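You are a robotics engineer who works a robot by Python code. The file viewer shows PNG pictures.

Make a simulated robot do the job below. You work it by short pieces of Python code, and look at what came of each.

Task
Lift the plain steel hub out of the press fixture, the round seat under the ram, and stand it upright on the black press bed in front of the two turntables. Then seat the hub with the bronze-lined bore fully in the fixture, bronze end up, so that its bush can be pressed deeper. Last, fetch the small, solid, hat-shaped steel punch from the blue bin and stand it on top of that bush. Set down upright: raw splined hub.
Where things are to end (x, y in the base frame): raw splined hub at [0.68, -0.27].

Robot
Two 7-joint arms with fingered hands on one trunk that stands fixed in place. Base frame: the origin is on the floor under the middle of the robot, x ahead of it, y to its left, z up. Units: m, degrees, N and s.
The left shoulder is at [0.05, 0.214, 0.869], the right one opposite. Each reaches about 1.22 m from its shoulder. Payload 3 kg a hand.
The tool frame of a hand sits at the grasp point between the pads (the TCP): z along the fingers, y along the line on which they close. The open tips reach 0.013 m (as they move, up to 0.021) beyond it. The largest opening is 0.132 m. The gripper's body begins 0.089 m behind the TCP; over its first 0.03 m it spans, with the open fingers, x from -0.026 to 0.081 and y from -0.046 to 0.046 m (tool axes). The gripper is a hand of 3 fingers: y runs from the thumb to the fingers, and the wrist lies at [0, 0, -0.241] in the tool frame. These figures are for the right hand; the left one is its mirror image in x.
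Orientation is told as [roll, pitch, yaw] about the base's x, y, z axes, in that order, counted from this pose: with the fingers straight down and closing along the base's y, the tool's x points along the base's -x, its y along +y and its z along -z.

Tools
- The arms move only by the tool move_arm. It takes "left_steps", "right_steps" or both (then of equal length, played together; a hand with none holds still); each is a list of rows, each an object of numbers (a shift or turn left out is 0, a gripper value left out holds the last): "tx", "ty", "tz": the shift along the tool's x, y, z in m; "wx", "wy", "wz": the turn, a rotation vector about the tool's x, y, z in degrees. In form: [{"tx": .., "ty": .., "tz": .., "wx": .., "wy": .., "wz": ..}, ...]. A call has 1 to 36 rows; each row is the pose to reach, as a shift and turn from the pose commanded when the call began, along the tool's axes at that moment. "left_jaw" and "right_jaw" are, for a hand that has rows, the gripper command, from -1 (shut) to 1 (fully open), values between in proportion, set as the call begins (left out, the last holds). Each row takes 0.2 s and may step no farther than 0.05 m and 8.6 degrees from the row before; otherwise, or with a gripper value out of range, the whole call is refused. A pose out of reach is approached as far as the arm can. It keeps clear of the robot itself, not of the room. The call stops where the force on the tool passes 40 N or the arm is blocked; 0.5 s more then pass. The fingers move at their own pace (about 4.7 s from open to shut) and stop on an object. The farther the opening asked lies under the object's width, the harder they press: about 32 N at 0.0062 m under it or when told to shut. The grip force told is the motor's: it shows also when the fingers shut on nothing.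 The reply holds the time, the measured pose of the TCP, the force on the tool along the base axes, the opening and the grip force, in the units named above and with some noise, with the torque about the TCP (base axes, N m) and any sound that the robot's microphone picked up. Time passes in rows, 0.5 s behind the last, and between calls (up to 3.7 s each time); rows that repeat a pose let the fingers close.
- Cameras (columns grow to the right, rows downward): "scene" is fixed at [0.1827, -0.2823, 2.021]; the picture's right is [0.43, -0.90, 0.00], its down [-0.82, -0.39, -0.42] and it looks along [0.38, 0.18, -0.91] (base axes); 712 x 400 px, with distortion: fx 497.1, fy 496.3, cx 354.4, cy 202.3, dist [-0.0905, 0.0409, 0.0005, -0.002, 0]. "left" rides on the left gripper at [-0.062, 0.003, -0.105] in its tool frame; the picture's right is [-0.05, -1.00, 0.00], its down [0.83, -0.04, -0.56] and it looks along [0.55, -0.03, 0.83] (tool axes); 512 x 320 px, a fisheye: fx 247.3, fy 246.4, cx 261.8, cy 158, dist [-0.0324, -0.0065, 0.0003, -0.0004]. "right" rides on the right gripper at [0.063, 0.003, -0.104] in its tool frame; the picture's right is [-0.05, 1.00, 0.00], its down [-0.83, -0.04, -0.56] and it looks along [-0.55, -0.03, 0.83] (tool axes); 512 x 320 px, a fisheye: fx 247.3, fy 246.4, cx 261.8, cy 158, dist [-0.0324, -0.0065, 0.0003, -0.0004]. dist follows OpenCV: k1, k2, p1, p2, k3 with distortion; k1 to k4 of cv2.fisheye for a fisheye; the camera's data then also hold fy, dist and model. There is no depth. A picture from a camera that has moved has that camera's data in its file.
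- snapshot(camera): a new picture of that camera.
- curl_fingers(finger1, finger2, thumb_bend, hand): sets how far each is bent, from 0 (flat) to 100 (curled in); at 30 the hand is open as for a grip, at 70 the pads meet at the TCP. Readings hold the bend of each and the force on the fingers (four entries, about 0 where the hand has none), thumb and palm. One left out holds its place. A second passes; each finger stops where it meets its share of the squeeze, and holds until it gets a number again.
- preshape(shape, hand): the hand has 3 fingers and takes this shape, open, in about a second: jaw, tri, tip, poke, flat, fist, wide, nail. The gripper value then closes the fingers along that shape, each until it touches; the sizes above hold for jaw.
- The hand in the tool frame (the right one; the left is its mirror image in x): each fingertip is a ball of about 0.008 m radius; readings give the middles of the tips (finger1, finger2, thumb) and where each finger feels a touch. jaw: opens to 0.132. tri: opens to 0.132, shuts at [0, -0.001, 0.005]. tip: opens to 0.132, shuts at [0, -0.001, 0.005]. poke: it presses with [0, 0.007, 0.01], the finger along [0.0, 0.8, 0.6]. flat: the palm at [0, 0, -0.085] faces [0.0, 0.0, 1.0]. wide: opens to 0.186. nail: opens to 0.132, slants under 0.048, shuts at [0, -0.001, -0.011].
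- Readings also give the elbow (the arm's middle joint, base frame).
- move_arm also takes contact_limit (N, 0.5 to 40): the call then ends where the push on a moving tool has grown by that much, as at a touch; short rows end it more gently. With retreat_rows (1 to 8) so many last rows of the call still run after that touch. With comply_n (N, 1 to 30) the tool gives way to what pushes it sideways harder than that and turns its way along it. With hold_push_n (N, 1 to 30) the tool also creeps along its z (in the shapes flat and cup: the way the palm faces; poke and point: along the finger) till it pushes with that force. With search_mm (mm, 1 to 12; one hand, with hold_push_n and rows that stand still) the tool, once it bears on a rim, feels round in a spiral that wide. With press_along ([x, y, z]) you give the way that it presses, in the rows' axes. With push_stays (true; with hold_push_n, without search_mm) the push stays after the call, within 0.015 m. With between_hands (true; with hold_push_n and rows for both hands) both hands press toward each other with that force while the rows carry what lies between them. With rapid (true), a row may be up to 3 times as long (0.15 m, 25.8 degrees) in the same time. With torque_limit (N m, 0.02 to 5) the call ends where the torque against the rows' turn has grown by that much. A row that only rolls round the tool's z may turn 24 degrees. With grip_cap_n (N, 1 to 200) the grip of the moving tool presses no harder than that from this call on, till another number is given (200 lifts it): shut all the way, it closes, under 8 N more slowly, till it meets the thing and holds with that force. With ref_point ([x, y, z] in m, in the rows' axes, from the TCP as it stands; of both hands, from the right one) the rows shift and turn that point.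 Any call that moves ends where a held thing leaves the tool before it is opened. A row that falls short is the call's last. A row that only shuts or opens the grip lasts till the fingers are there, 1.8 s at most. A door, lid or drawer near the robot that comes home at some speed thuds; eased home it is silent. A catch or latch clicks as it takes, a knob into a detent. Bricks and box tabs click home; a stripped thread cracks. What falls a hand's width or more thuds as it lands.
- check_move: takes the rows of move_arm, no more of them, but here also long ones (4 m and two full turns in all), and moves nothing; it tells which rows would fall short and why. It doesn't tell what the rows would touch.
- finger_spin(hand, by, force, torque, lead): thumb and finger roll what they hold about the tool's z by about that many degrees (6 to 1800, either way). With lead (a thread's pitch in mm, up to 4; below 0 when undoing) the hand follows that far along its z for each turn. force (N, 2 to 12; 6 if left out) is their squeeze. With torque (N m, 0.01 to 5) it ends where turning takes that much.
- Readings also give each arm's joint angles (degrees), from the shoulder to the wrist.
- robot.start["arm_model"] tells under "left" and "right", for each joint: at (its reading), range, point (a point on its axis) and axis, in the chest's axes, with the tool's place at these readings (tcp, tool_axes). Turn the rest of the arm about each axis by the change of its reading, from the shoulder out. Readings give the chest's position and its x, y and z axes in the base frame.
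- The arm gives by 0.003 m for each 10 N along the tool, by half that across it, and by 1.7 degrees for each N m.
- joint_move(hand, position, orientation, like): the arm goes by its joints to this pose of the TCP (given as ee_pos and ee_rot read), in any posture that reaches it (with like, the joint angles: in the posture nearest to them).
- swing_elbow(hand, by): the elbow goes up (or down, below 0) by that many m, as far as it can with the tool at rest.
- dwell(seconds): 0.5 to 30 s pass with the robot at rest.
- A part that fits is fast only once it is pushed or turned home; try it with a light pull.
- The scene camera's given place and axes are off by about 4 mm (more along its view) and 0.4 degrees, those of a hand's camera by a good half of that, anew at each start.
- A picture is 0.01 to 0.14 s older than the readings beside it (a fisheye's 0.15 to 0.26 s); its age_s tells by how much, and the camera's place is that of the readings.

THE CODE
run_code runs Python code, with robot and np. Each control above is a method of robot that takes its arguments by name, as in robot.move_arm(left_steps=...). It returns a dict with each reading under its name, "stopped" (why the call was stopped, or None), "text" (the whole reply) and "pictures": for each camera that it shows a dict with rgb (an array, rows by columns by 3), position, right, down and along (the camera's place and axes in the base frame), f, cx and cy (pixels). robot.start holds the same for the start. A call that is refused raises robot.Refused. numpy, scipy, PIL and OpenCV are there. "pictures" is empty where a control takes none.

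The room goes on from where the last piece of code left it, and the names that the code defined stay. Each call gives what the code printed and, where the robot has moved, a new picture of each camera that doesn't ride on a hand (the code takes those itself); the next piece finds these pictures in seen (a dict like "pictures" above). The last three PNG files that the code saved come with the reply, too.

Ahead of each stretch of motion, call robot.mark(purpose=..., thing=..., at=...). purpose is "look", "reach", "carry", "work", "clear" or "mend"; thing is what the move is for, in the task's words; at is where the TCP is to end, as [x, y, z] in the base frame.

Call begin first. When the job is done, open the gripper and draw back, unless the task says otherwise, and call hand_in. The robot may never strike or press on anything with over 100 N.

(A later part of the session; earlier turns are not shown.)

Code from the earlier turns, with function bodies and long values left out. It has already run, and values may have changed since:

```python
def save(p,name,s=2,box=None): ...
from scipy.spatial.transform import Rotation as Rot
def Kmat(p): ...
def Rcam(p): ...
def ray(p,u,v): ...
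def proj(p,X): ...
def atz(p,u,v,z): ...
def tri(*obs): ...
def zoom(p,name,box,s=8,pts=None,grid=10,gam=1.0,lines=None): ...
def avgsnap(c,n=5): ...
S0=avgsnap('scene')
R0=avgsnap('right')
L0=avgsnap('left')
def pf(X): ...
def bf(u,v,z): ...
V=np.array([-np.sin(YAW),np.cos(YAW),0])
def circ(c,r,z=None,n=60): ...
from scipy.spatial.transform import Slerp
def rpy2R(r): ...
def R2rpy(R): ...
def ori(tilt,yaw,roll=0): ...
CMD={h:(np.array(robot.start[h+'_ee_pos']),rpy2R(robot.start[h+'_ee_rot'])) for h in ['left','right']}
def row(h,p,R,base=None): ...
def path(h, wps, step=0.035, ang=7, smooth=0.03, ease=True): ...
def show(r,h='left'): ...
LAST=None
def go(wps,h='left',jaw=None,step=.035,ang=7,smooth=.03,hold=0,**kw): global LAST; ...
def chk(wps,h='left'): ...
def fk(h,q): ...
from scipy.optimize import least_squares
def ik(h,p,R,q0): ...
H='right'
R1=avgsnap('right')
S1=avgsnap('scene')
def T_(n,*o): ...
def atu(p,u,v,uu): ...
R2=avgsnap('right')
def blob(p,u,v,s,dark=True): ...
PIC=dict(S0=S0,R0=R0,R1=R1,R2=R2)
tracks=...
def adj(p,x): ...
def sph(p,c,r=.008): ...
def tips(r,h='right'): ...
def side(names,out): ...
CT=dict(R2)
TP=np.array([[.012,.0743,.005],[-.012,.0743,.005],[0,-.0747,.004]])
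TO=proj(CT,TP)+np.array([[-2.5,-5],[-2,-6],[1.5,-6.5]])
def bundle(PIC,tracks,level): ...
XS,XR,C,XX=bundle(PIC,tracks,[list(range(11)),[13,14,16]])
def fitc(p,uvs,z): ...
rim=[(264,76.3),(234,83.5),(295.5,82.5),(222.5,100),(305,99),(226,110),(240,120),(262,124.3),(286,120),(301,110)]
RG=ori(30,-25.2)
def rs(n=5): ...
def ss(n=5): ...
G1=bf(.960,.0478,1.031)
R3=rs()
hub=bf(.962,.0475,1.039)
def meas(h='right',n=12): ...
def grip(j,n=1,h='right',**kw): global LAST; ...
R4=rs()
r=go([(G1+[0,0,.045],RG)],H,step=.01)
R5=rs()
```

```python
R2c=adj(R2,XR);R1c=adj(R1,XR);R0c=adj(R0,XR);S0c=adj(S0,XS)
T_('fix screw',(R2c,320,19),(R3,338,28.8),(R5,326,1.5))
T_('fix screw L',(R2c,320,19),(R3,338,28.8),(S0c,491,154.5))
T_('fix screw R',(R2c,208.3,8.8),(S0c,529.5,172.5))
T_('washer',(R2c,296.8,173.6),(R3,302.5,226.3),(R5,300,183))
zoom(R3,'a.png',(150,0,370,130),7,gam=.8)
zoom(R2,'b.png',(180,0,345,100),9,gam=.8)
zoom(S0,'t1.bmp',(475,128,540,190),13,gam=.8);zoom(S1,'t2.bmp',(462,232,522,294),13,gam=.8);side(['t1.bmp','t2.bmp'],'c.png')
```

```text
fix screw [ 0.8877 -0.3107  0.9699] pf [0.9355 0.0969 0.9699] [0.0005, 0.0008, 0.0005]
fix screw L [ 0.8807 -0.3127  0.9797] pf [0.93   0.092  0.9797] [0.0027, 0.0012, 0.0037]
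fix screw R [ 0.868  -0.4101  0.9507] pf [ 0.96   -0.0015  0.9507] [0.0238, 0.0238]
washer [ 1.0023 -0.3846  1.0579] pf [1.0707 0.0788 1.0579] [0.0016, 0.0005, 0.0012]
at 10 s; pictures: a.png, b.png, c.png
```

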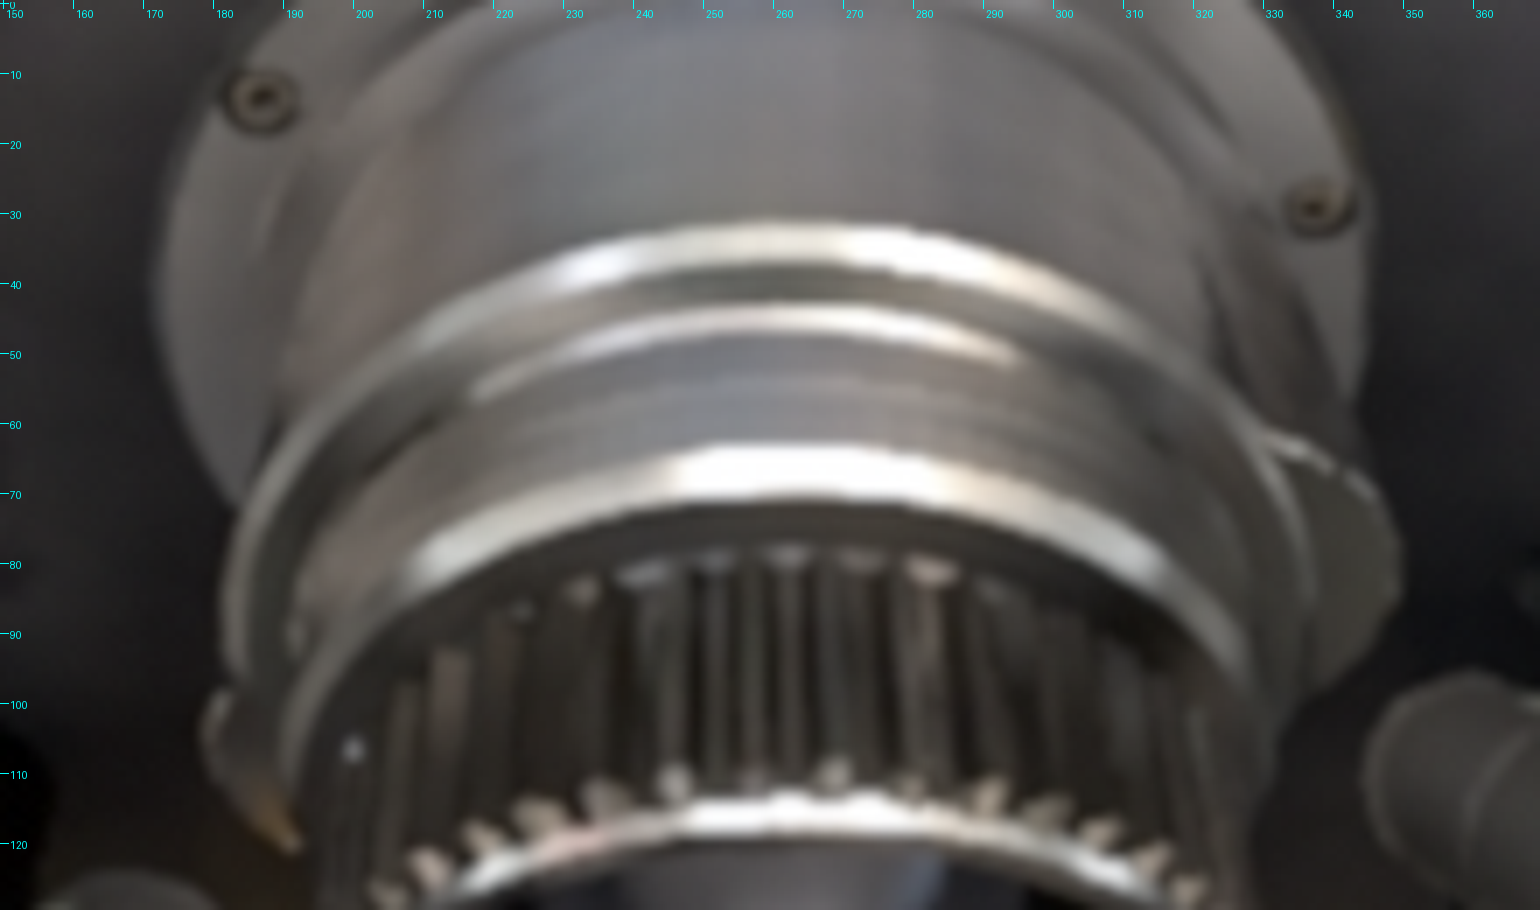

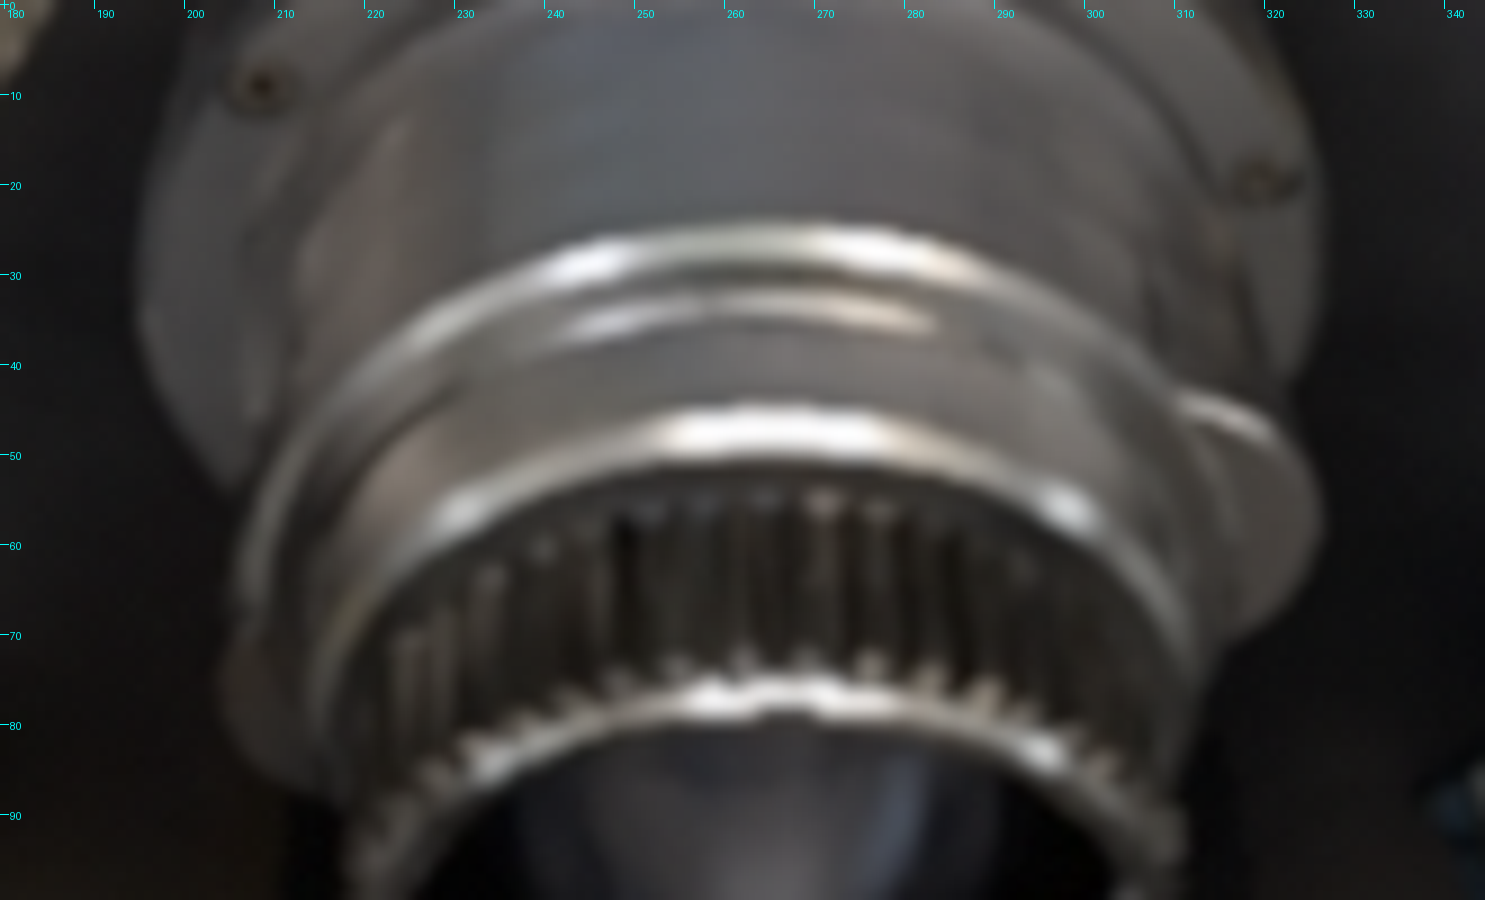

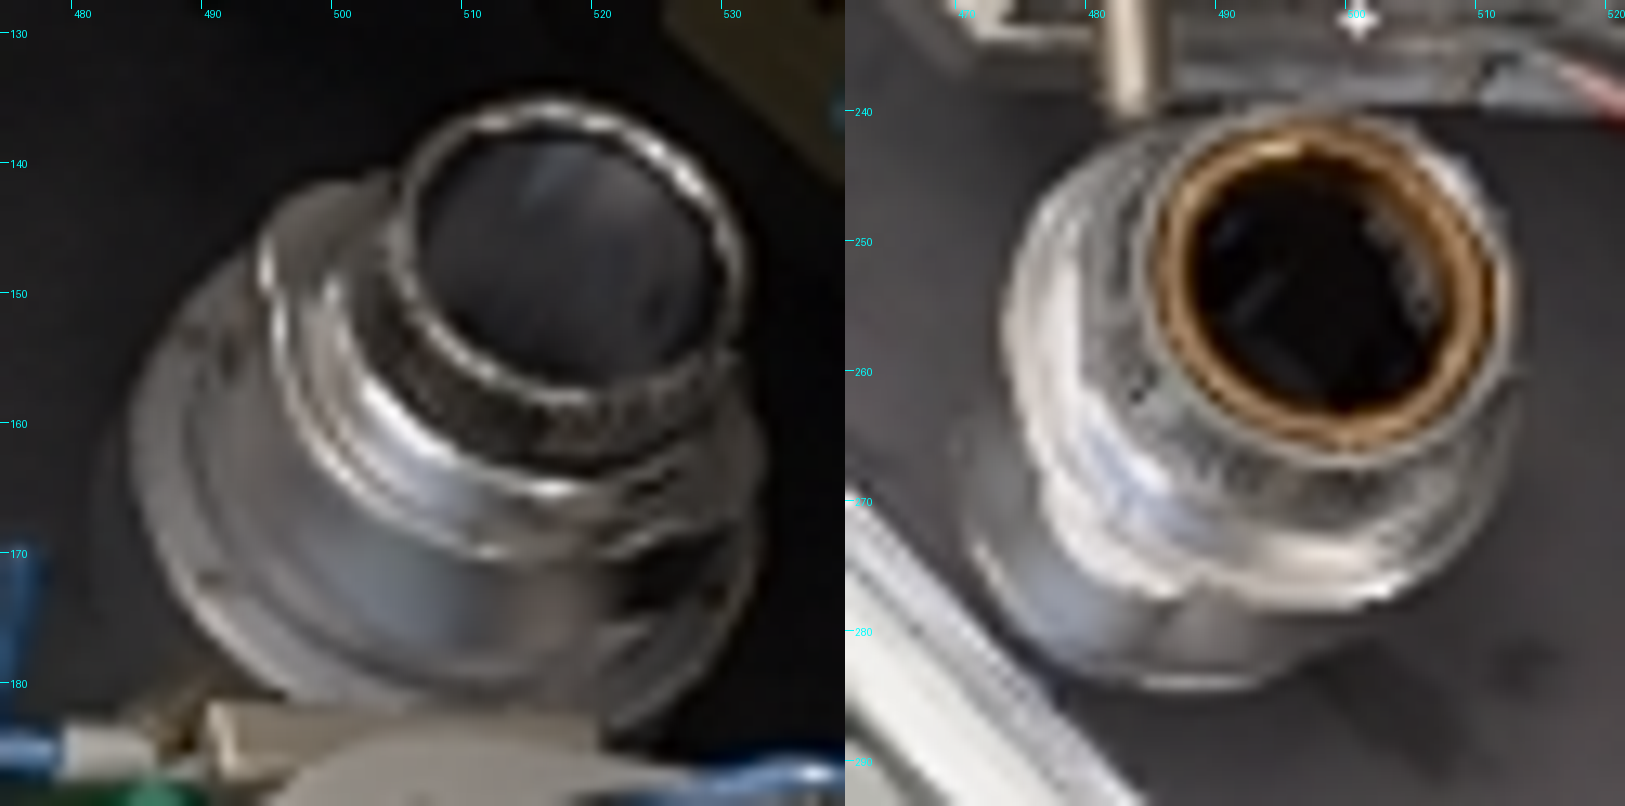

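```python
CTc=adj(CT,XR)
def atx(u,v,x):
    o,d=ray(CTc,u,v);return o+d*(x-o[0])/d[0]
print('open132 f1 DIP',atx(413,116.5,.022),'PIP',atx(431,153.5,.023),' thumb DIP',atx(117,149,.0105),'PIP',atx(110,187,.0115))
print('open97 f1 DIP',atx(401,114.5,.022),'PIP',atx(436,154,.023),' thumb DIP',atx(136,148,.0105),'PIP',atx(99,194,.0115))
print('open60 f1 DIP',atx(381,113,.022),' thumb DIP',atx(163,145,.0105))
print('open17 f1 DIP',atx(332,108.5,.022),'PIP',atx(388,142,.023),' thumb PIP',atx(143,176,.0115))
# ring fits
def ringfit(obs,c0):
    def f(x):
        return np.concatenate([[np.hypot(*(atz(p,u,v,x[2])[:2]-x[:2]))-x[3] for u,v in uv] for p,uv in obs])
    s=least_squares(f,c0);print(pf(s.x[:3]),'r',s.x[3].round(4),'rms',np.std(s.fun).round(5));return s.x
rim3=[(263,116.5),(222,124),(304,124.5),(200.5,145),(323,146),(210,163),(235,174),(260,177.5),(290,173),(312,162)]
rim5=[(260,48),(225,58.5),(296,59),(208,85),(311,83),(215,102),(232,113),(255,118.5)]
ringfit([(R2c,rim),(R3,rim3),(R5,rim5),(S0c,[(517,136),(526,140.5),(531,149),(528,155),(518,158),(509,153.5),(505.3,146),(509,138.5)])],[*hub,.03])
ringfit([(R2c,[(265,24.5),(228,35),(300,33),(210,52),(205.5,65)]),(R3,[(260,31.5),(215,43.5),(305,42),(188,67),(181.5,84),(325,58)]),(S0c,[(496,156),(500,164.5),(511,170.7)])],[*hub[:2],1.0,.045])
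ringfit([(R2c,[(194.5,30),(198,12),(204,51),(326,25),(321,7),(323,40)]),(R3,[(171.5,42),(177,18),(183,70),(345.5,38),(338,14),(343,56)]),(S0c,[(484.5,160),(487,173),(495,181),(490,149),(533,168),(528,179)]),(R1c,[(275,84),(303,98),(293,86)])],[*hub[:2],.97,.06])
T_('lugL tip',(R2c,326.5,57),(R3,350,80),(R5,333,37))
T_('lugL front',(R2c,310,43.5),(R3,329,61),(R5,313,18.5))
T_('lugR tip',(R2c,203.5,77),(R3,178,105),(R5,189,61))
for p,uv in [(R3,[(329,61),(341,66),(348,74),(350,81),(346,91),(337,98)]),(R3,[(182,97),(178,105),(183,114),(191,121)]),(S0c,[(494.5,148),(496,143.5),(500,141.5),(504,141),(533,162),(531,167),(524,170)])]:
    print([(pf(atz(p,u,v,1.002))-pf(hub))[:2].round(3) for u,v in uv])
```

```text
open132 f1 DIP [ 0.022   0.0698 -0.0198] PIP [ 0.023   0.058  -0.0521]  thumb DIP [ 0.0105 -0.0734 -0.0175] PIP [ 0.0115 -0.0592 -0.0486]
open97 f1 DIP [ 0.022   0.0638 -0.0179] PIP [ 0.023   0.0602 -0.0525]  thumb DIP [ 0.0105 -0.0611 -0.0179] PIP [ 0.0115 -0.0627 -0.0529]
open60 f1 DIP [ 0.022   0.0534 -0.0167]  thumb DIP [ 0.0105 -0.0463 -0.0169]
open17 f1 DIP [ 0.022   0.0312 -0.0119] PIP [ 0.023   0.0436 -0.0438]  thumb PIP [ 0.0115 -0.0461 -0.0419]
[0.9574 0.0474 1.0416] r 0.0296 rms 0.00083
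[0.9588 0.0472 1.0051] r 0.044 rms 0.00074
[0.9572 0.0472 0.963 ] r 0.0592 rms 0.00148
lugL tip [ 0.8925 -0.3155  1.0098] pf [0.9419 0.0945 1.0098] [0.0014, 0.0009, 0.0007]
lugL front [ 0.8724 -0.3222  1.0124] pf [0.9266 0.0799 1.0124] [0.0011, 0.0006, 0.0008]
lugR tip [ 0.8656 -0.4069  1.0106] pf [0.9565 0.0004 1.0106] [0.0018, 0.0016, 0.0007]
[array([-0.027,  0.036]), array([-0.024,  0.043]), array([-0.018,  0.048]), array([-0.013,  0.051]), array([-0.004,  0.05 ]), array([0.003, 0.046])]
[array([-0.005, -0.046]), array([ 0.002, -0.051]), array([ 0.012, -0.051]), array([ 0.021, -0.047])]
[array([-0.024,  0.043]), array([-0.011,  0.05 ]), array([0.   , 0.047]), array([0.009, 0.042]), array([ 0.021, -0.043]), array([ 0.007, -0.049]), array([-0.013, -0.043])]
at 10 s; pictures: none, as the robot has not moved
```

```python
hub=bf(.958,.0473,1.0415)
RG2=ori(30,-13)
hd=np.array([np.cos(np.radians(-13)),np.sin(np.radians(-13)),0])
G2=np.array([hub[0],hub[1],.992])+hd*.001
chk([(G2+[0,0,.075],RG2),(G2,RG2),(G2+[0,0,.06],RG2),(bf(.93,.058,1.11),RG2),(bf(.745,.05,1.11),RG2),(bf(.745,.05,.97),RG2)],H)
T_('stopper',(S0c,491,182),(R1c,264,94))
T_('stopper far',(S0c,520,183),(R2c,157,42))
for uv in [(250,100),(247,92),(244,108),(320,103),(324,112)]: print(pf(atz(R1c,*uv,1.038)))
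for uv in [(150,15),(140,36),(118,65),(402,20),(408,42),(440,75)]: print(pf(atz(R2c,*uv,1.038)))
b=T_('bronze',(S0c,498.5,253.3),(R0c,326.5,214.7),(R1c,159.5,55.5))
for p,uv in [(S0c,(481.5,275.5)),(R0c,(325,180)),(R1c,(149,14))]:
    d=pf(atz(p,*uv,b[2]-.039))-pf(b);print(d,np.degrees(np.arctan2(d[1],d[0])))
zoom(L0,'a.png',(0,100,85,230),10,gam=.6)
```

```text
every row is in reach
right fingertips at the last pose, as now bent (base frame): [[0.691, -0.257, 0.959], [0.711, -0.264, 0.971], [0.696, -0.283, 0.966]]
stopper [ 0.7843 -0.338   1.0215] pf [0.8535 0.0281 1.0215] [0.0003, 0.0003]
stopper far [ 0.8104 -0.3997  1.0231] pf [ 0.9035 -0.0166  1.0231] [0.0005, 0.0005]
[0.8451 0.0069 1.038 ]
[0.8243 0.0043 1.038 ]
[ 0.8664 -0.0046  1.038 ]
[0.86   0.1168 1.038 ]
[0.8876 0.1282 1.038 ]
[ 0.873  -0.0053  1.038 ]
[ 0.8851 -0.0162  1.038 ]
[ 0.9031 -0.041   1.038 ]
[0.8803 0.1239 1.038 ]
[0.8961 0.1346 1.038 ]
[0.9221 0.178  1.038 ]
bronze [ 0.6265 -0.4089  1.0238] pf [ 0.741  -0.1033  1.0238] [0.0006, 0.001, 0.0012]
[-0.0481 -0.0083 -0.039 ] -170.17601556962865
[-0.0487 -0.003  -0.039 ] -176.45190031207878
[-0.0455 -0.0101 -0.039 ] -167.4261507796839
at 10 s; pictures: scene, a.png
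```

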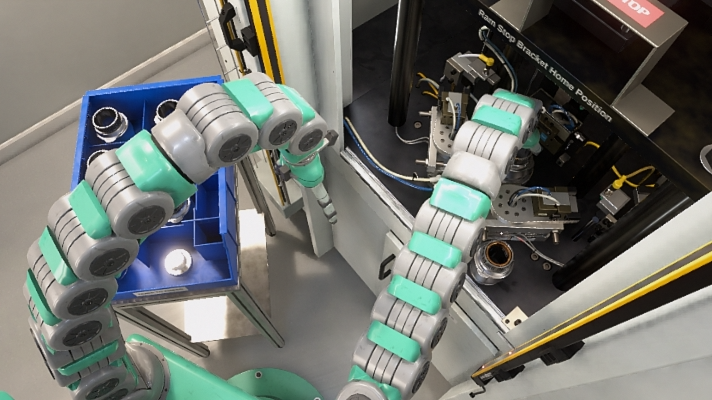

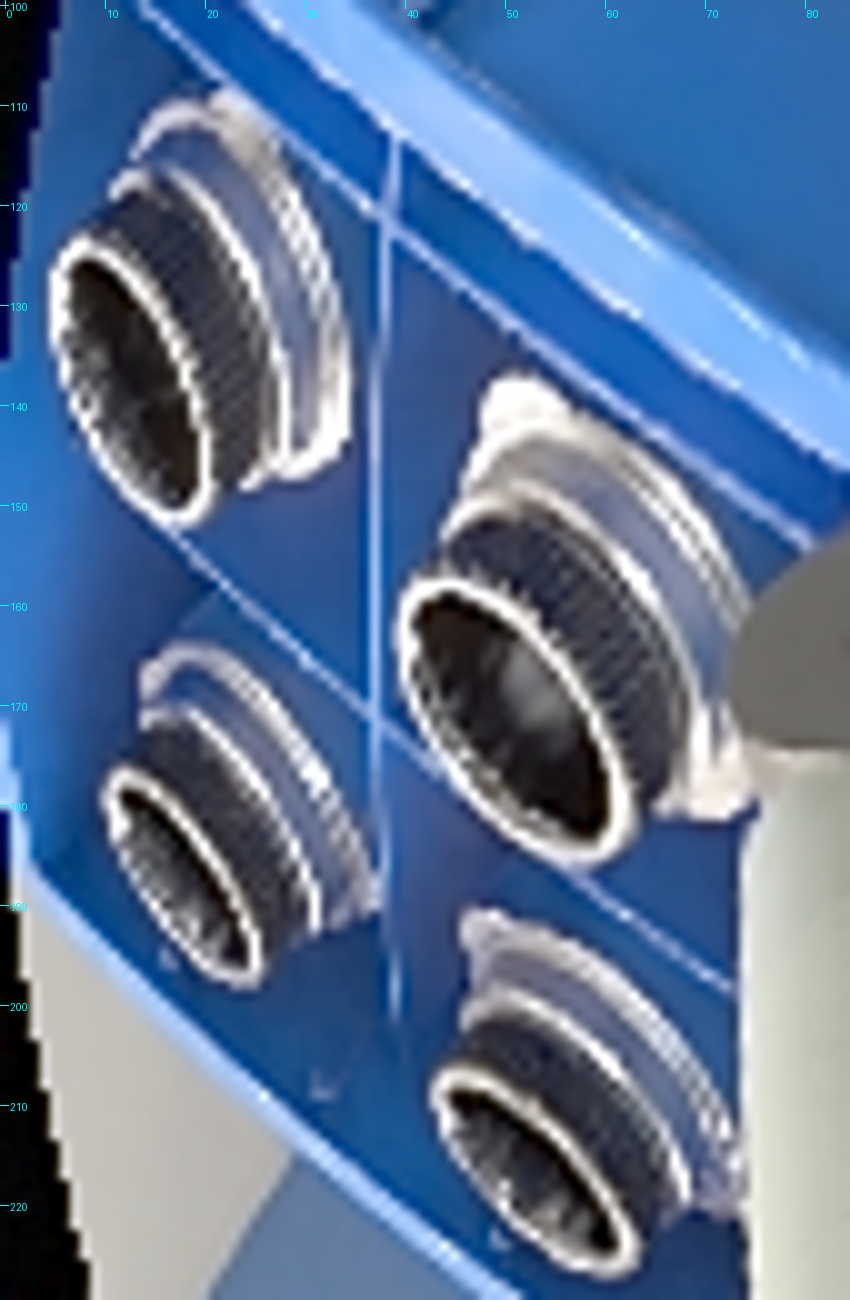

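```python
def rows(ps,h='right',jaw=None,**kw):
    global LAST
    a={h+'_steps':[row(h,p,R) for p,R in ps]}
    if jaw is not None:a[h+'_jaw']=jaw
    r=robot.move_arm(**a,**kw);LAST=r
    if r['stopped'] or any(k in kw for k in ['comply_n','hold_push_n']): CMD[h]=(np.array(r[h+'_ee_pos']),rpy2R(r[h+'_ee_rot']))
    else: CMD[h]=ps[-1]
    show(r,h);return r
def seg(a,b,n):
    sl=Slerp([0,1],Rot.from_matrix([a[1],b[1]]));return [(a[0]+(b[0]-a[0])*s,sl(s).as_matrix()) for s in np.linspace(0,1,n+1)[1:]]
robot.mark(purpose='mend',thing='plain steel hub (raw splined hub)',at=G2.round(3).tolist())
m=(G2+[0,0,.074],RG2);e=(G2+[0,0,.035],RG2)
r=rows(seg(CMD[H],m,15)+seg(m,e,6),jaw=0.9)
R6=rs()
zoom(R6,'a.png',(60,0,460,260),4,gam=.6,grid=20,lines=[proj(R6,circ(hub,rr,hub[2]+dz)) for rr,dz in [(.0296,0),(.044,-.0365)]]+[sph(R6,c) for c in tips(r)]+[sph(R6,c-[0,0,.035]) for c in tips(r)])
```

```text
t 14.5 stopped: None
 pos [0.8882, -0.3633, 1.0265] pf [0.9584 0.0495 1.0265] rot [-0.1, -29.9, -13.0]
  force [-0.8, -0.1, 0.7]
  wrist_torque [0.02, 0.0, 0.02]
  opening 0.1241
  grasp_force 0.2
  bend [32.0, 32.0, 33.0]
  finger forces [0.1, 0.0, 0.1, 0.0, 0.0, 0.1]
  fingertips [[0.0116, 0.0708, 0.0055], [-0.0121, 0.0711, 0.0053], [-0.0004, -0.072, 0.0035]]
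  joint angles [28.8, 18.0, -12.6, 6.9, 10.9, 22.0, -82.9]
  elbow [0.501, -0.299, 1.2867]
  ["right joints allow a turn about the tool's z of: [260.0, -90.0]"] {"right joints allow a turn about the tool's z of": [260.0, -90.0]}
at 15 s; pictures: scene, a.png
```

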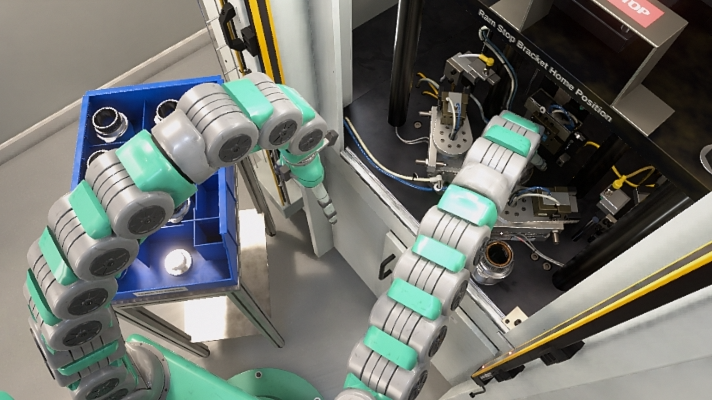

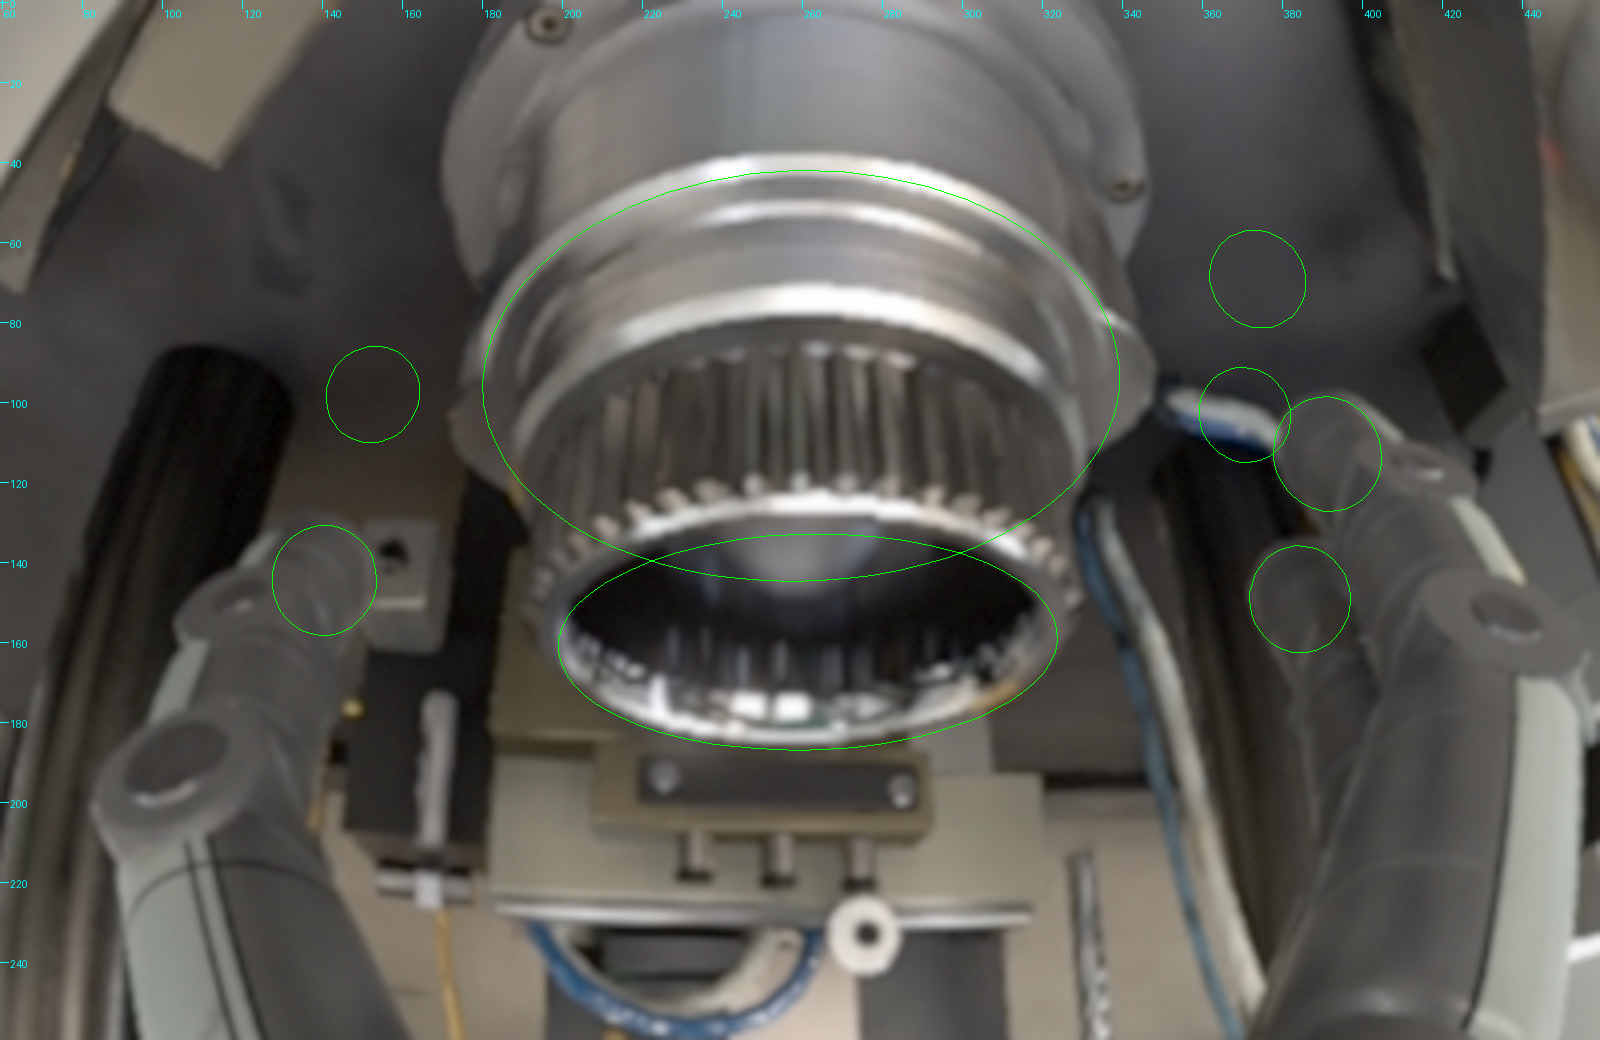

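```python
r6=r
r=go([(G2,RG2)],H,step=.01,contact_limit=6)
r7=r;R7=rs()
zoom(R7,'a.png',(60,0,460,300),4,gam=.6,grid=20,lines=[proj(R7,circ(hub,rr,hub[2]+dz)) for rr,dz in [(.0296,0),(.044,-.0365)]]+[sph(R7,c) for c in tips(r)])
for p,rr in [(R6,r6),(R7,r7)]:
    Rt=Rcam(p)@Rcam(CTc).T; print(pf(p['position']-Rt@CTc['position']),R2rpy(Rt),pf(rr['right_ee_pos']),rr['right_ee_rot'])
print(pf(G2))
```

```text
t 16.4 stopped: None
 pos [0.8889, -0.3649, 0.9905] pf [0.9597 0.0483 0.9905] rot [-0.1, -29.9, -13.0]
  force [-0.1, 0.0, -0.5]
  wrist_torque [-0.03, 0.0, 0.02]
  opening 0.1241
  grasp_force 0.0
  bend [32.0, 32.0, 33.0]
  finger forces [0.0, 0.0, 0.0, 0.0, 0.1, 0.0]
  fingertips [[0.0116, 0.0708, 0.0055], [-0.0121, 0.0711, 0.0053], [-0.0004, -0.072, 0.0035]]
  joint angles [28.6, 17.9, -13.0, 8.5, 11.6, 19.8, -83.4]
  elbow [0.5036, -0.2966, 1.2763]
  ["right joints allow a turn about the tool's z of: [270.0, -100.0]"] {"right joints allow a turn about the tool's z of": [270.0, -100.0]}
[0.9603 0.049  1.0261] [ -0.2507 -29.945  -13.0118] [0.9584 0.0495 1.0265] [-0.1, -29.9, -13.0]
[0.9606 0.0491 0.9903] [ -0.247  -30.0271 -13.0712] [0.9597 0.0483 0.9905] [-0.1, -29.9, -13.0]
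[0.959  0.0475 0.992 ]
at 16 s; pictures: scene, a.png
```

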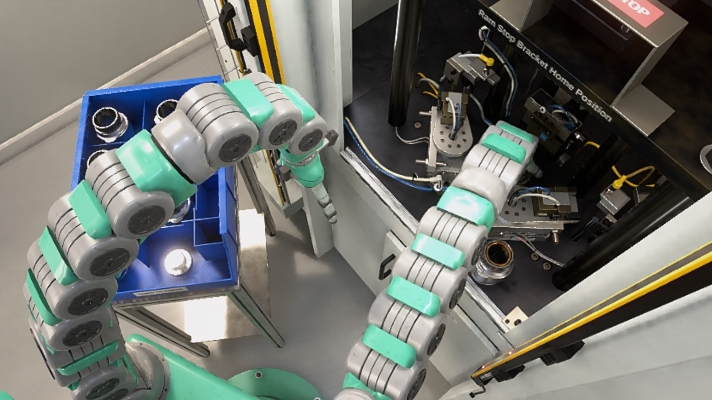

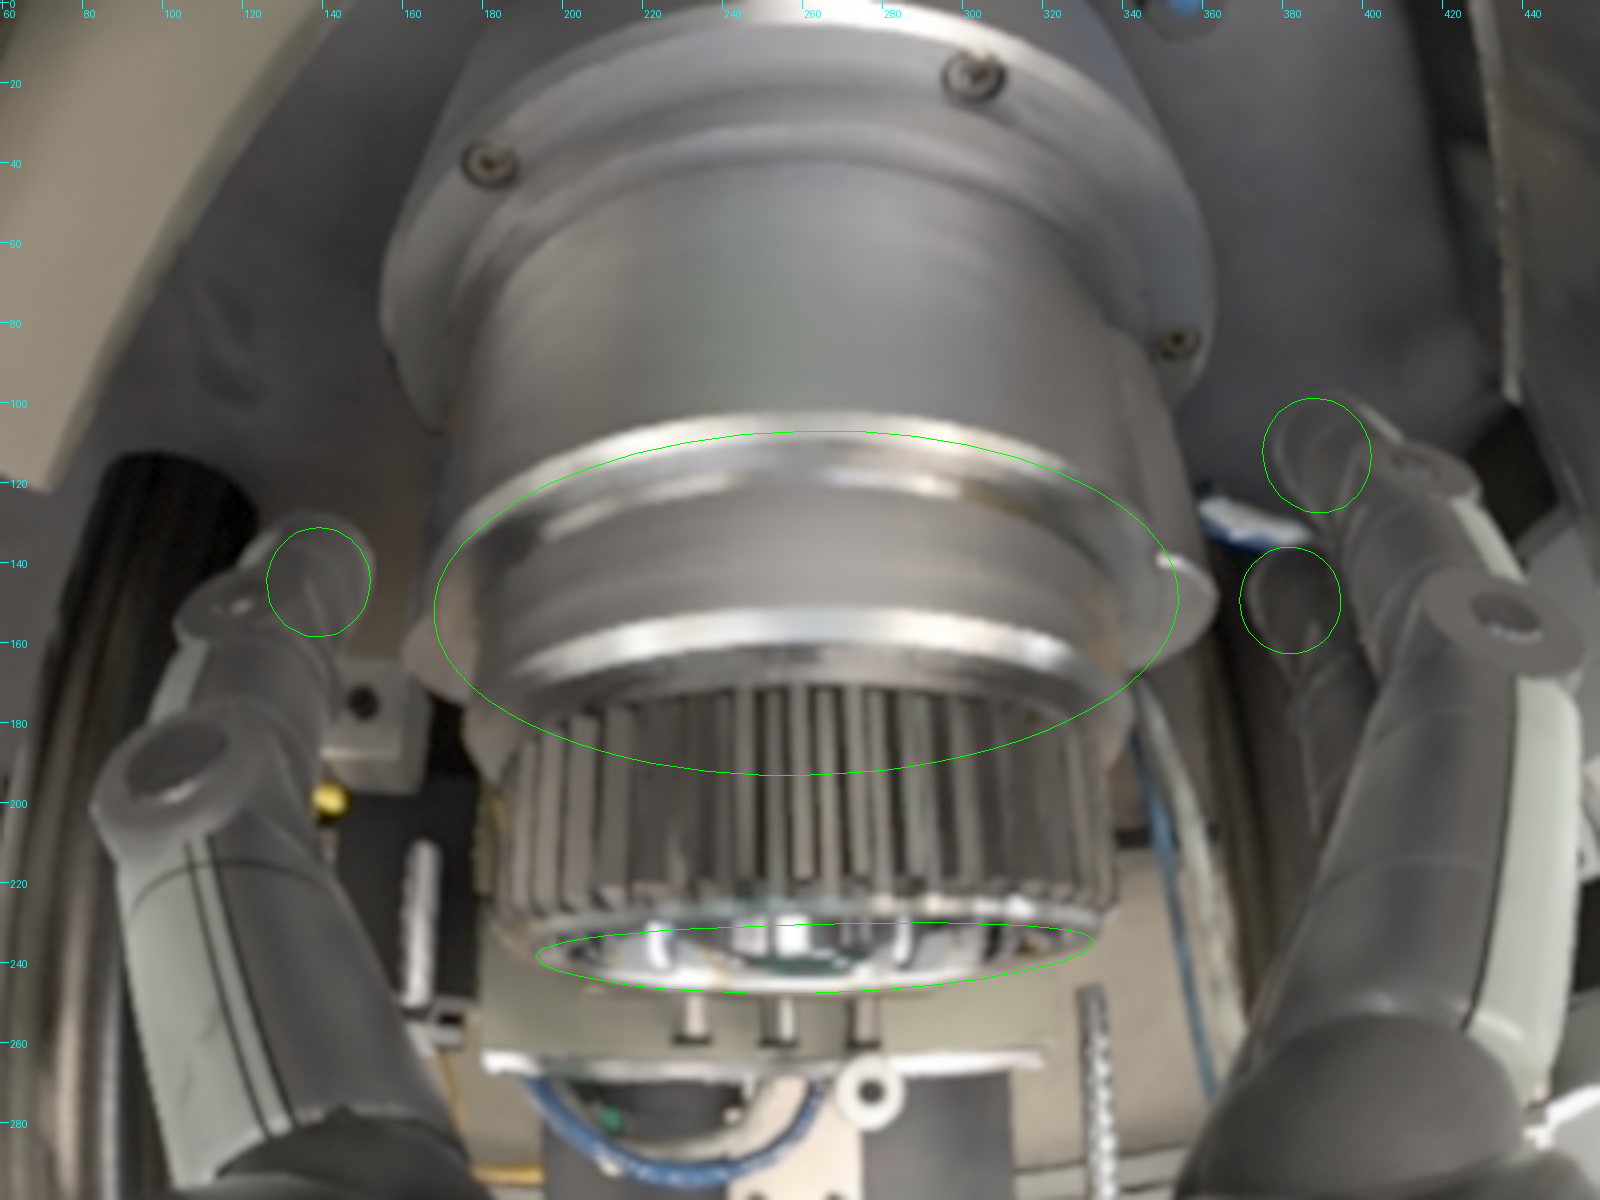

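```python
def unadj(p):
    q=dict(p);R=Rcam(p)@Rot.from_rotvec(XR[3:6]).as_matrix().T;q['right'],q['down'],q['along']=R.T;q['position']=p['position']-R@XR[:3];return q
for k,p in dict(R3=R3,R4=R4,R5=R5,R6=R6,R7=R7).items(): PIC[k]=unadj(p)
def B(k,u,v,s=1.5): return blob(PIC[k],u,v,s)
tracks[11].update(R3=B('R3',302.5,226.3,2),R4=B('R4',302.7,226.7,2),R5=B('R5',300,183,2),R6=B('R6',276,233,2),R7=B('R7',277,272.5,2))
tracks[12].update(R5=B('R5',186.7,108.3,2.5),R6=B('R6',157.2,138,2.5),R7=B('R7',150,175,2.5))
tracks=tracks[:22]
tracks+=[dict(R2=B('R2',319.7,19.5,2.5),R3=B('R3',337.7,28.8),R4=B('R4',338,28.8),R6=B('R6',340.3,46),R7=B('R7',353.7,84.3)),
 dict(R2=B('R2',208.5,8.8),R3=B('R3',186.8,13.3),R4=B('R4',186.8,13.5),R6=B('R6',196.5,5.3),R7=B('R7',181.7,39.8)),
 dict(R2=(253.5,144),R3=(249,190.5),R4=(249,190.8),R6=(225.3,193)),dict(R2=(301.7,143.8),R3=(308.5,190.3),R4=(309,190.6),R6=(285,197))]
def bundle(PIC,tracks,level):
    ks=[k for k in PIC if k[0]=='R']
    X0=np.array([tri(*[(PIC[k],*v) for k,v in t.items()])[0] for t in tracks])
    sig=np.r_[.004,.004,.006,[np.radians(.4)]*3,[.0022]*3,[np.radians(.22)]*3,np.tile([.0007]*3+[np.radians(.15)]*3,len(ks))];n=len(sig)
    idx={k:[i for i,t in enumerate(tracks) if k in t] for k in PIC};ob={k:np.array([tracks[i][k] for i in idx[k]]) for k in PIC}
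    def cams(x):
        C={'S0':adj(PIC['S0'],x[:6])}
        for i,k in enumerate(ks):C[k]=adj(PIC[k],x[6:12]+x[12+6*i:18+6*i])
        return C
    def f(x):
        C=cams(x);X=x[n:].reshape(-1,3)
        return np.r_[x[:n]/sig,(proj(adj(CT,x[6:12]),TP)-TO).ravel()/2.5,np.concatenate([(X[g,2]-X[g,2].mean())/.0005 for g in level]),np.concatenate([(proj(C[k],X[idx[k]])-ob[k]).ravel()/.3 for k in PIC])]
    s=least_squares(f,np.r_[np.zeros(n),X0.ravel()],loss='soft_l1',f_scale=2,x_scale=.001)
    cov=np.linalg.inv(s.jac.T@s.jac)
    print('rms',np.sqrt(np.mean(s.fun[n:]**2)),'scene',s.x[:3],np.degrees(s.x[3:6]),'right',s.x[6:9],np.degrees(s.x[9:12]),'sd',np.sqrt(np.diag(cov))[6:9])
    return s.x[:6],s.x[6:12],cams(s.x),s.x[n:].reshape(-1,3)
XS,XR,C,XX=bundle(PIC,tracks,[list(range(11)),[13,14,16],[22,23],[24,25]])
CTc=adj(CT,XR)
for x in XX[[0,11,13,22,23]]:print(pf(x))
zf=XX[22,2];print('B',pf(atz(C['R7'],302.5,18.5,zf)))
c,rr=fitc(C['R7'],[(302.5,18.5),tracks[22]['R7'],tracks[23]['R7']],zf);print('screw circle',pf(c),rr,np.linalg.norm(XX[22]-XX[23])/3**.5)
c,rr=fitc(C['R7'],[(154.5,78),(160,54),(175,33),(200,15),(230,4),(290,3),(320,17),(345,40),(360,62),(362.5,80)],zf);print('outer',pf(c),rr)
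ringfit([(C['R2'],rim),(C['R3'],rim3),(C['R5'],rim5),(C['R6'],[(262,125),(220,133.5),(305,133),(197,158),(323,156),(215,176),(258,185),(300,177)]),(C['R7'],[(260,225.5),(215,228.5),(312,226.5),(260,245),(220,244),(300,242.5)])],[*hub,.03])
ringfit([(C['R2'],[(265,24.5),(228,35),(300,33),(210,52),(205.5,65)]),(C['R3'],[(260,31.5),(215,43.5),(305,42),(188,67),(181.5,84),(325,58)]),(C['R7'],[(262,102.5),(220,108),(305,107),(185,123),(168,140),(340,124)])],[*hub[:2],1.0,.045])
for k in ['R3','R4','R5','R6','R7']:
    p=C[k];Rt=Rcam(p)@Rcam(CTc).T; print(k,pf(p['position']-Rt@CTc['position']),R2rpy(Rt))
zoom(R7,'a.png',(145,0,380,200),7,gam=.9,grid=20)
```

```text
rms 0.7705641889990527 scene [-0.0025 -0.0022  0.0037] [-0.1361 -0.0053 -0.0441] right [-0.0008  0.004  -0.003 ] [ 0.2349 -0.0081 -0.0933] sd [0.001  0.0009 0.0014]
[ 0.855  -0.0147  1.0375]
[1.0717 0.0788 1.0561]
[ 0.8516 -0.1545  0.9157]
[0.9401 0.0968 0.9633]
[0.9241 0.0065 0.963 ]
B [0.9062 0.0568 0.9633]
screw circle [0.9584 0.0469 0.9633] 0.05313655141779821 0.0529435056037537
outer [0.9582 0.0463 0.9633] 0.05766137788079499
[0.9587 0.047  1.0401] r 0.0296 rms 0.00103
[0.9598 0.0472 1.0043] r 0.0442 rms 0.00068
R3 [0.9624 0.0484 1.0313] [ -0.4146 -29.8826 -24.6836]
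R4 [0.9615 0.0477 1.031 ] [ -0.2462 -29.9806 -24.6431]
R5 [0.9618 0.0479 1.0729] [ -0.1775 -30.0357 -24.8886]
R6 [0.961  0.0486 1.0271] [ -0.452  -30.2228 -12.9735]
R7 [0.9622 0.0493 0.9907] [ -0.1803 -30.096  -13.2212]
at 16 s; pictures: a.png
```

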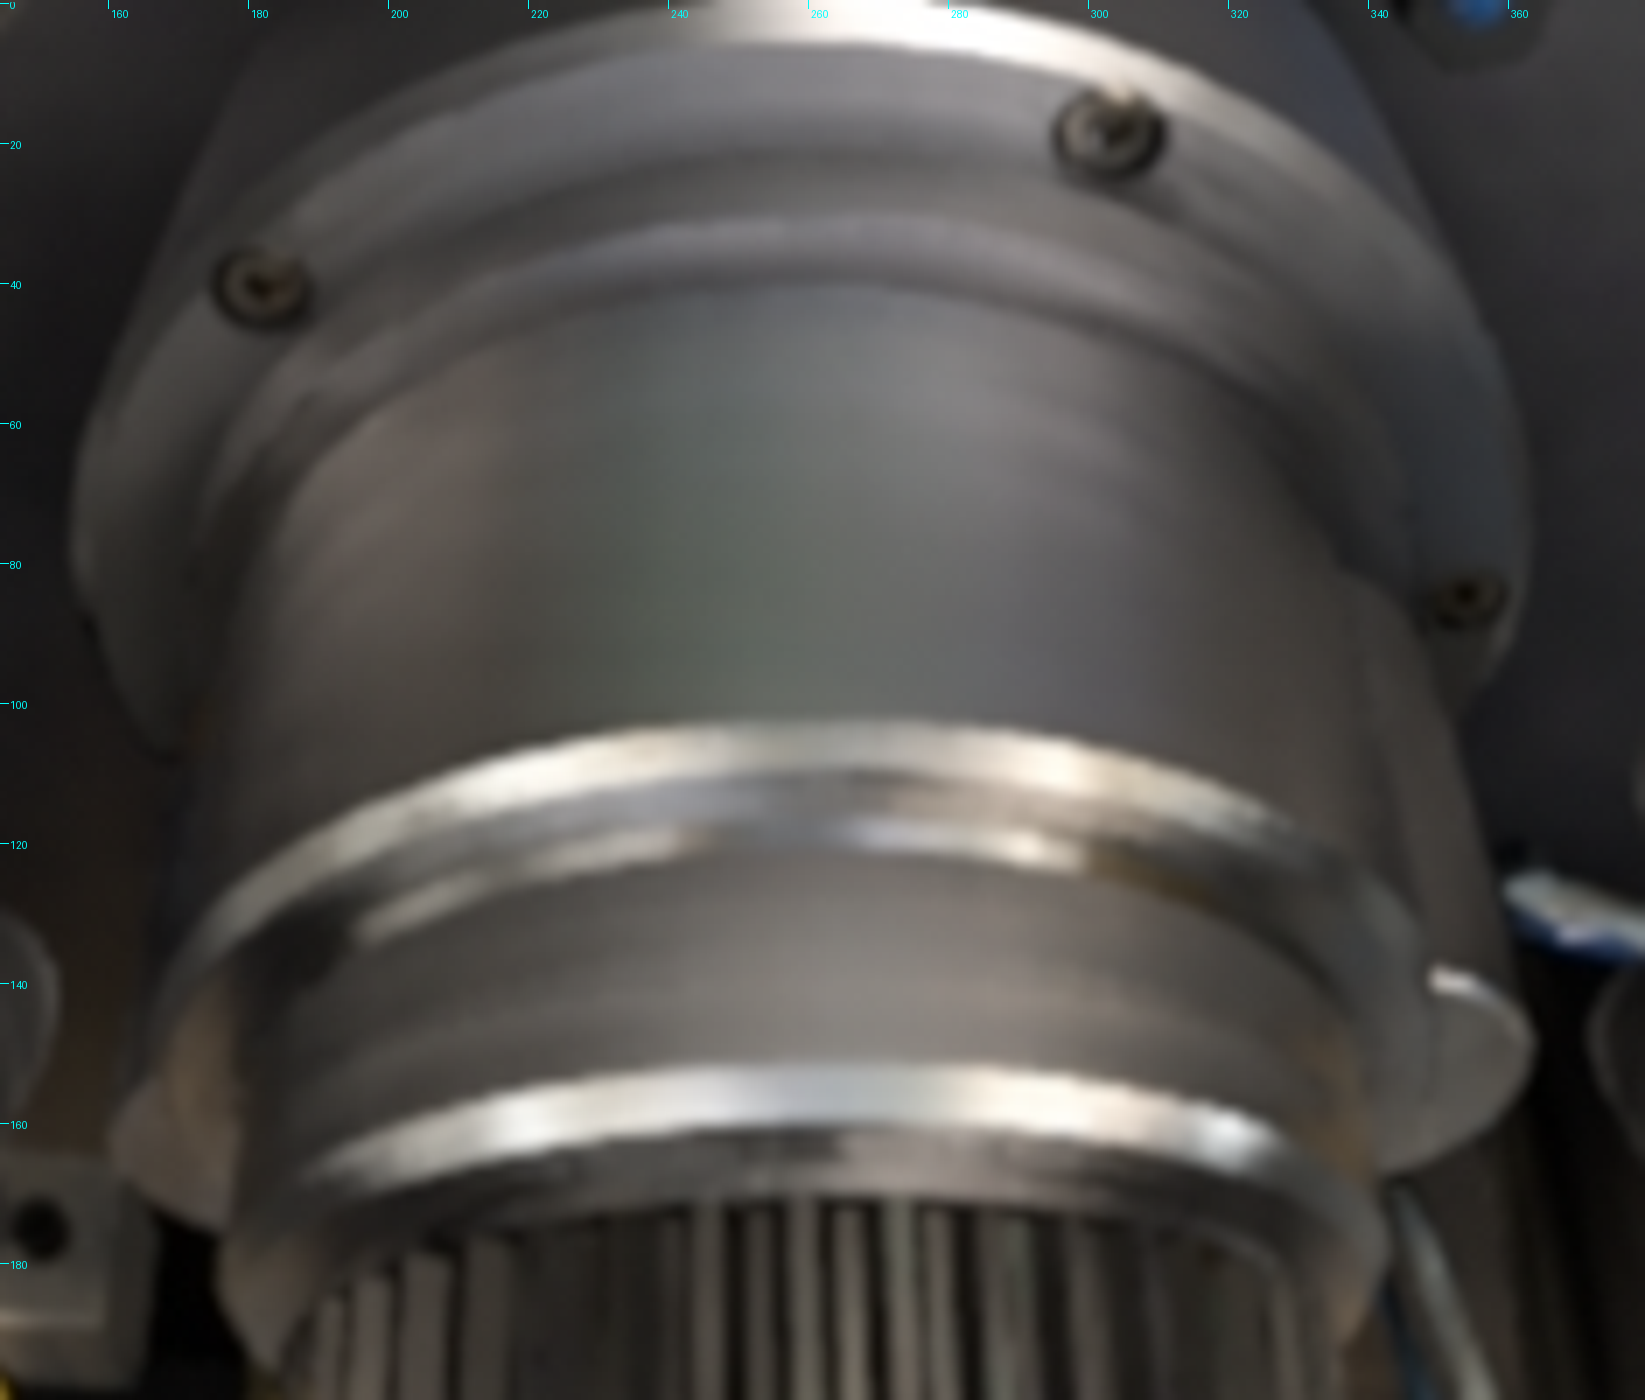

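```python
FIX=bf(.9586,.047,.9633)
G2=G2-hd*.003-V*.0007
r=rows([(G2,RG2)]*7,jaw=-1)
R8=rs();r8=r
zoom(R8,'a.png',(60,0,460,300),3,gam=.6,grid=20,lines=[sph(R8,c) for c in tips(r)])
```

```text
t 18.3 stopped: None
 pos [0.886, -0.3646, 0.9898] pf [0.9569 0.0473 0.9898] rot [-0.1, -29.9, -13.1]
  force [-0.1, -1.3, -0.9]
  wrist_torque [-0.01, 0.05, -0.04]
  opening 0.0915
  grasp_force 31.8
  bend [43.0, 44.0, 41.0]
  finger forces [7.4, 7.3, 0.0, 0.1, 15.2, 0.0]
  fingertips [[0.0118, 0.0527, 0.005], [-0.0116, 0.0511, 0.005], [0.0003, -0.058, 0.0037]]
  joint angles [28.6, 17.7, -12.9, 8.9, 12.0, 19.6, -83.8]
  elbow [0.5014, -0.2971, 1.2821]
  ["right joints allow a turn about the tool's z of: [250.0, -100.0]"] {'right_mean force': [-0.15, -0.03, 0.05], 'right_touch': [[0.01, 0.0472, 0.0067], [-0.008, 0.046, 0.0038], [-0.0009, -0.0518, 0.0046]], "right joints allow a turn about the tool's z of": [250.0, -100.0]}
at 18 s; pictures: scene, a.png
```

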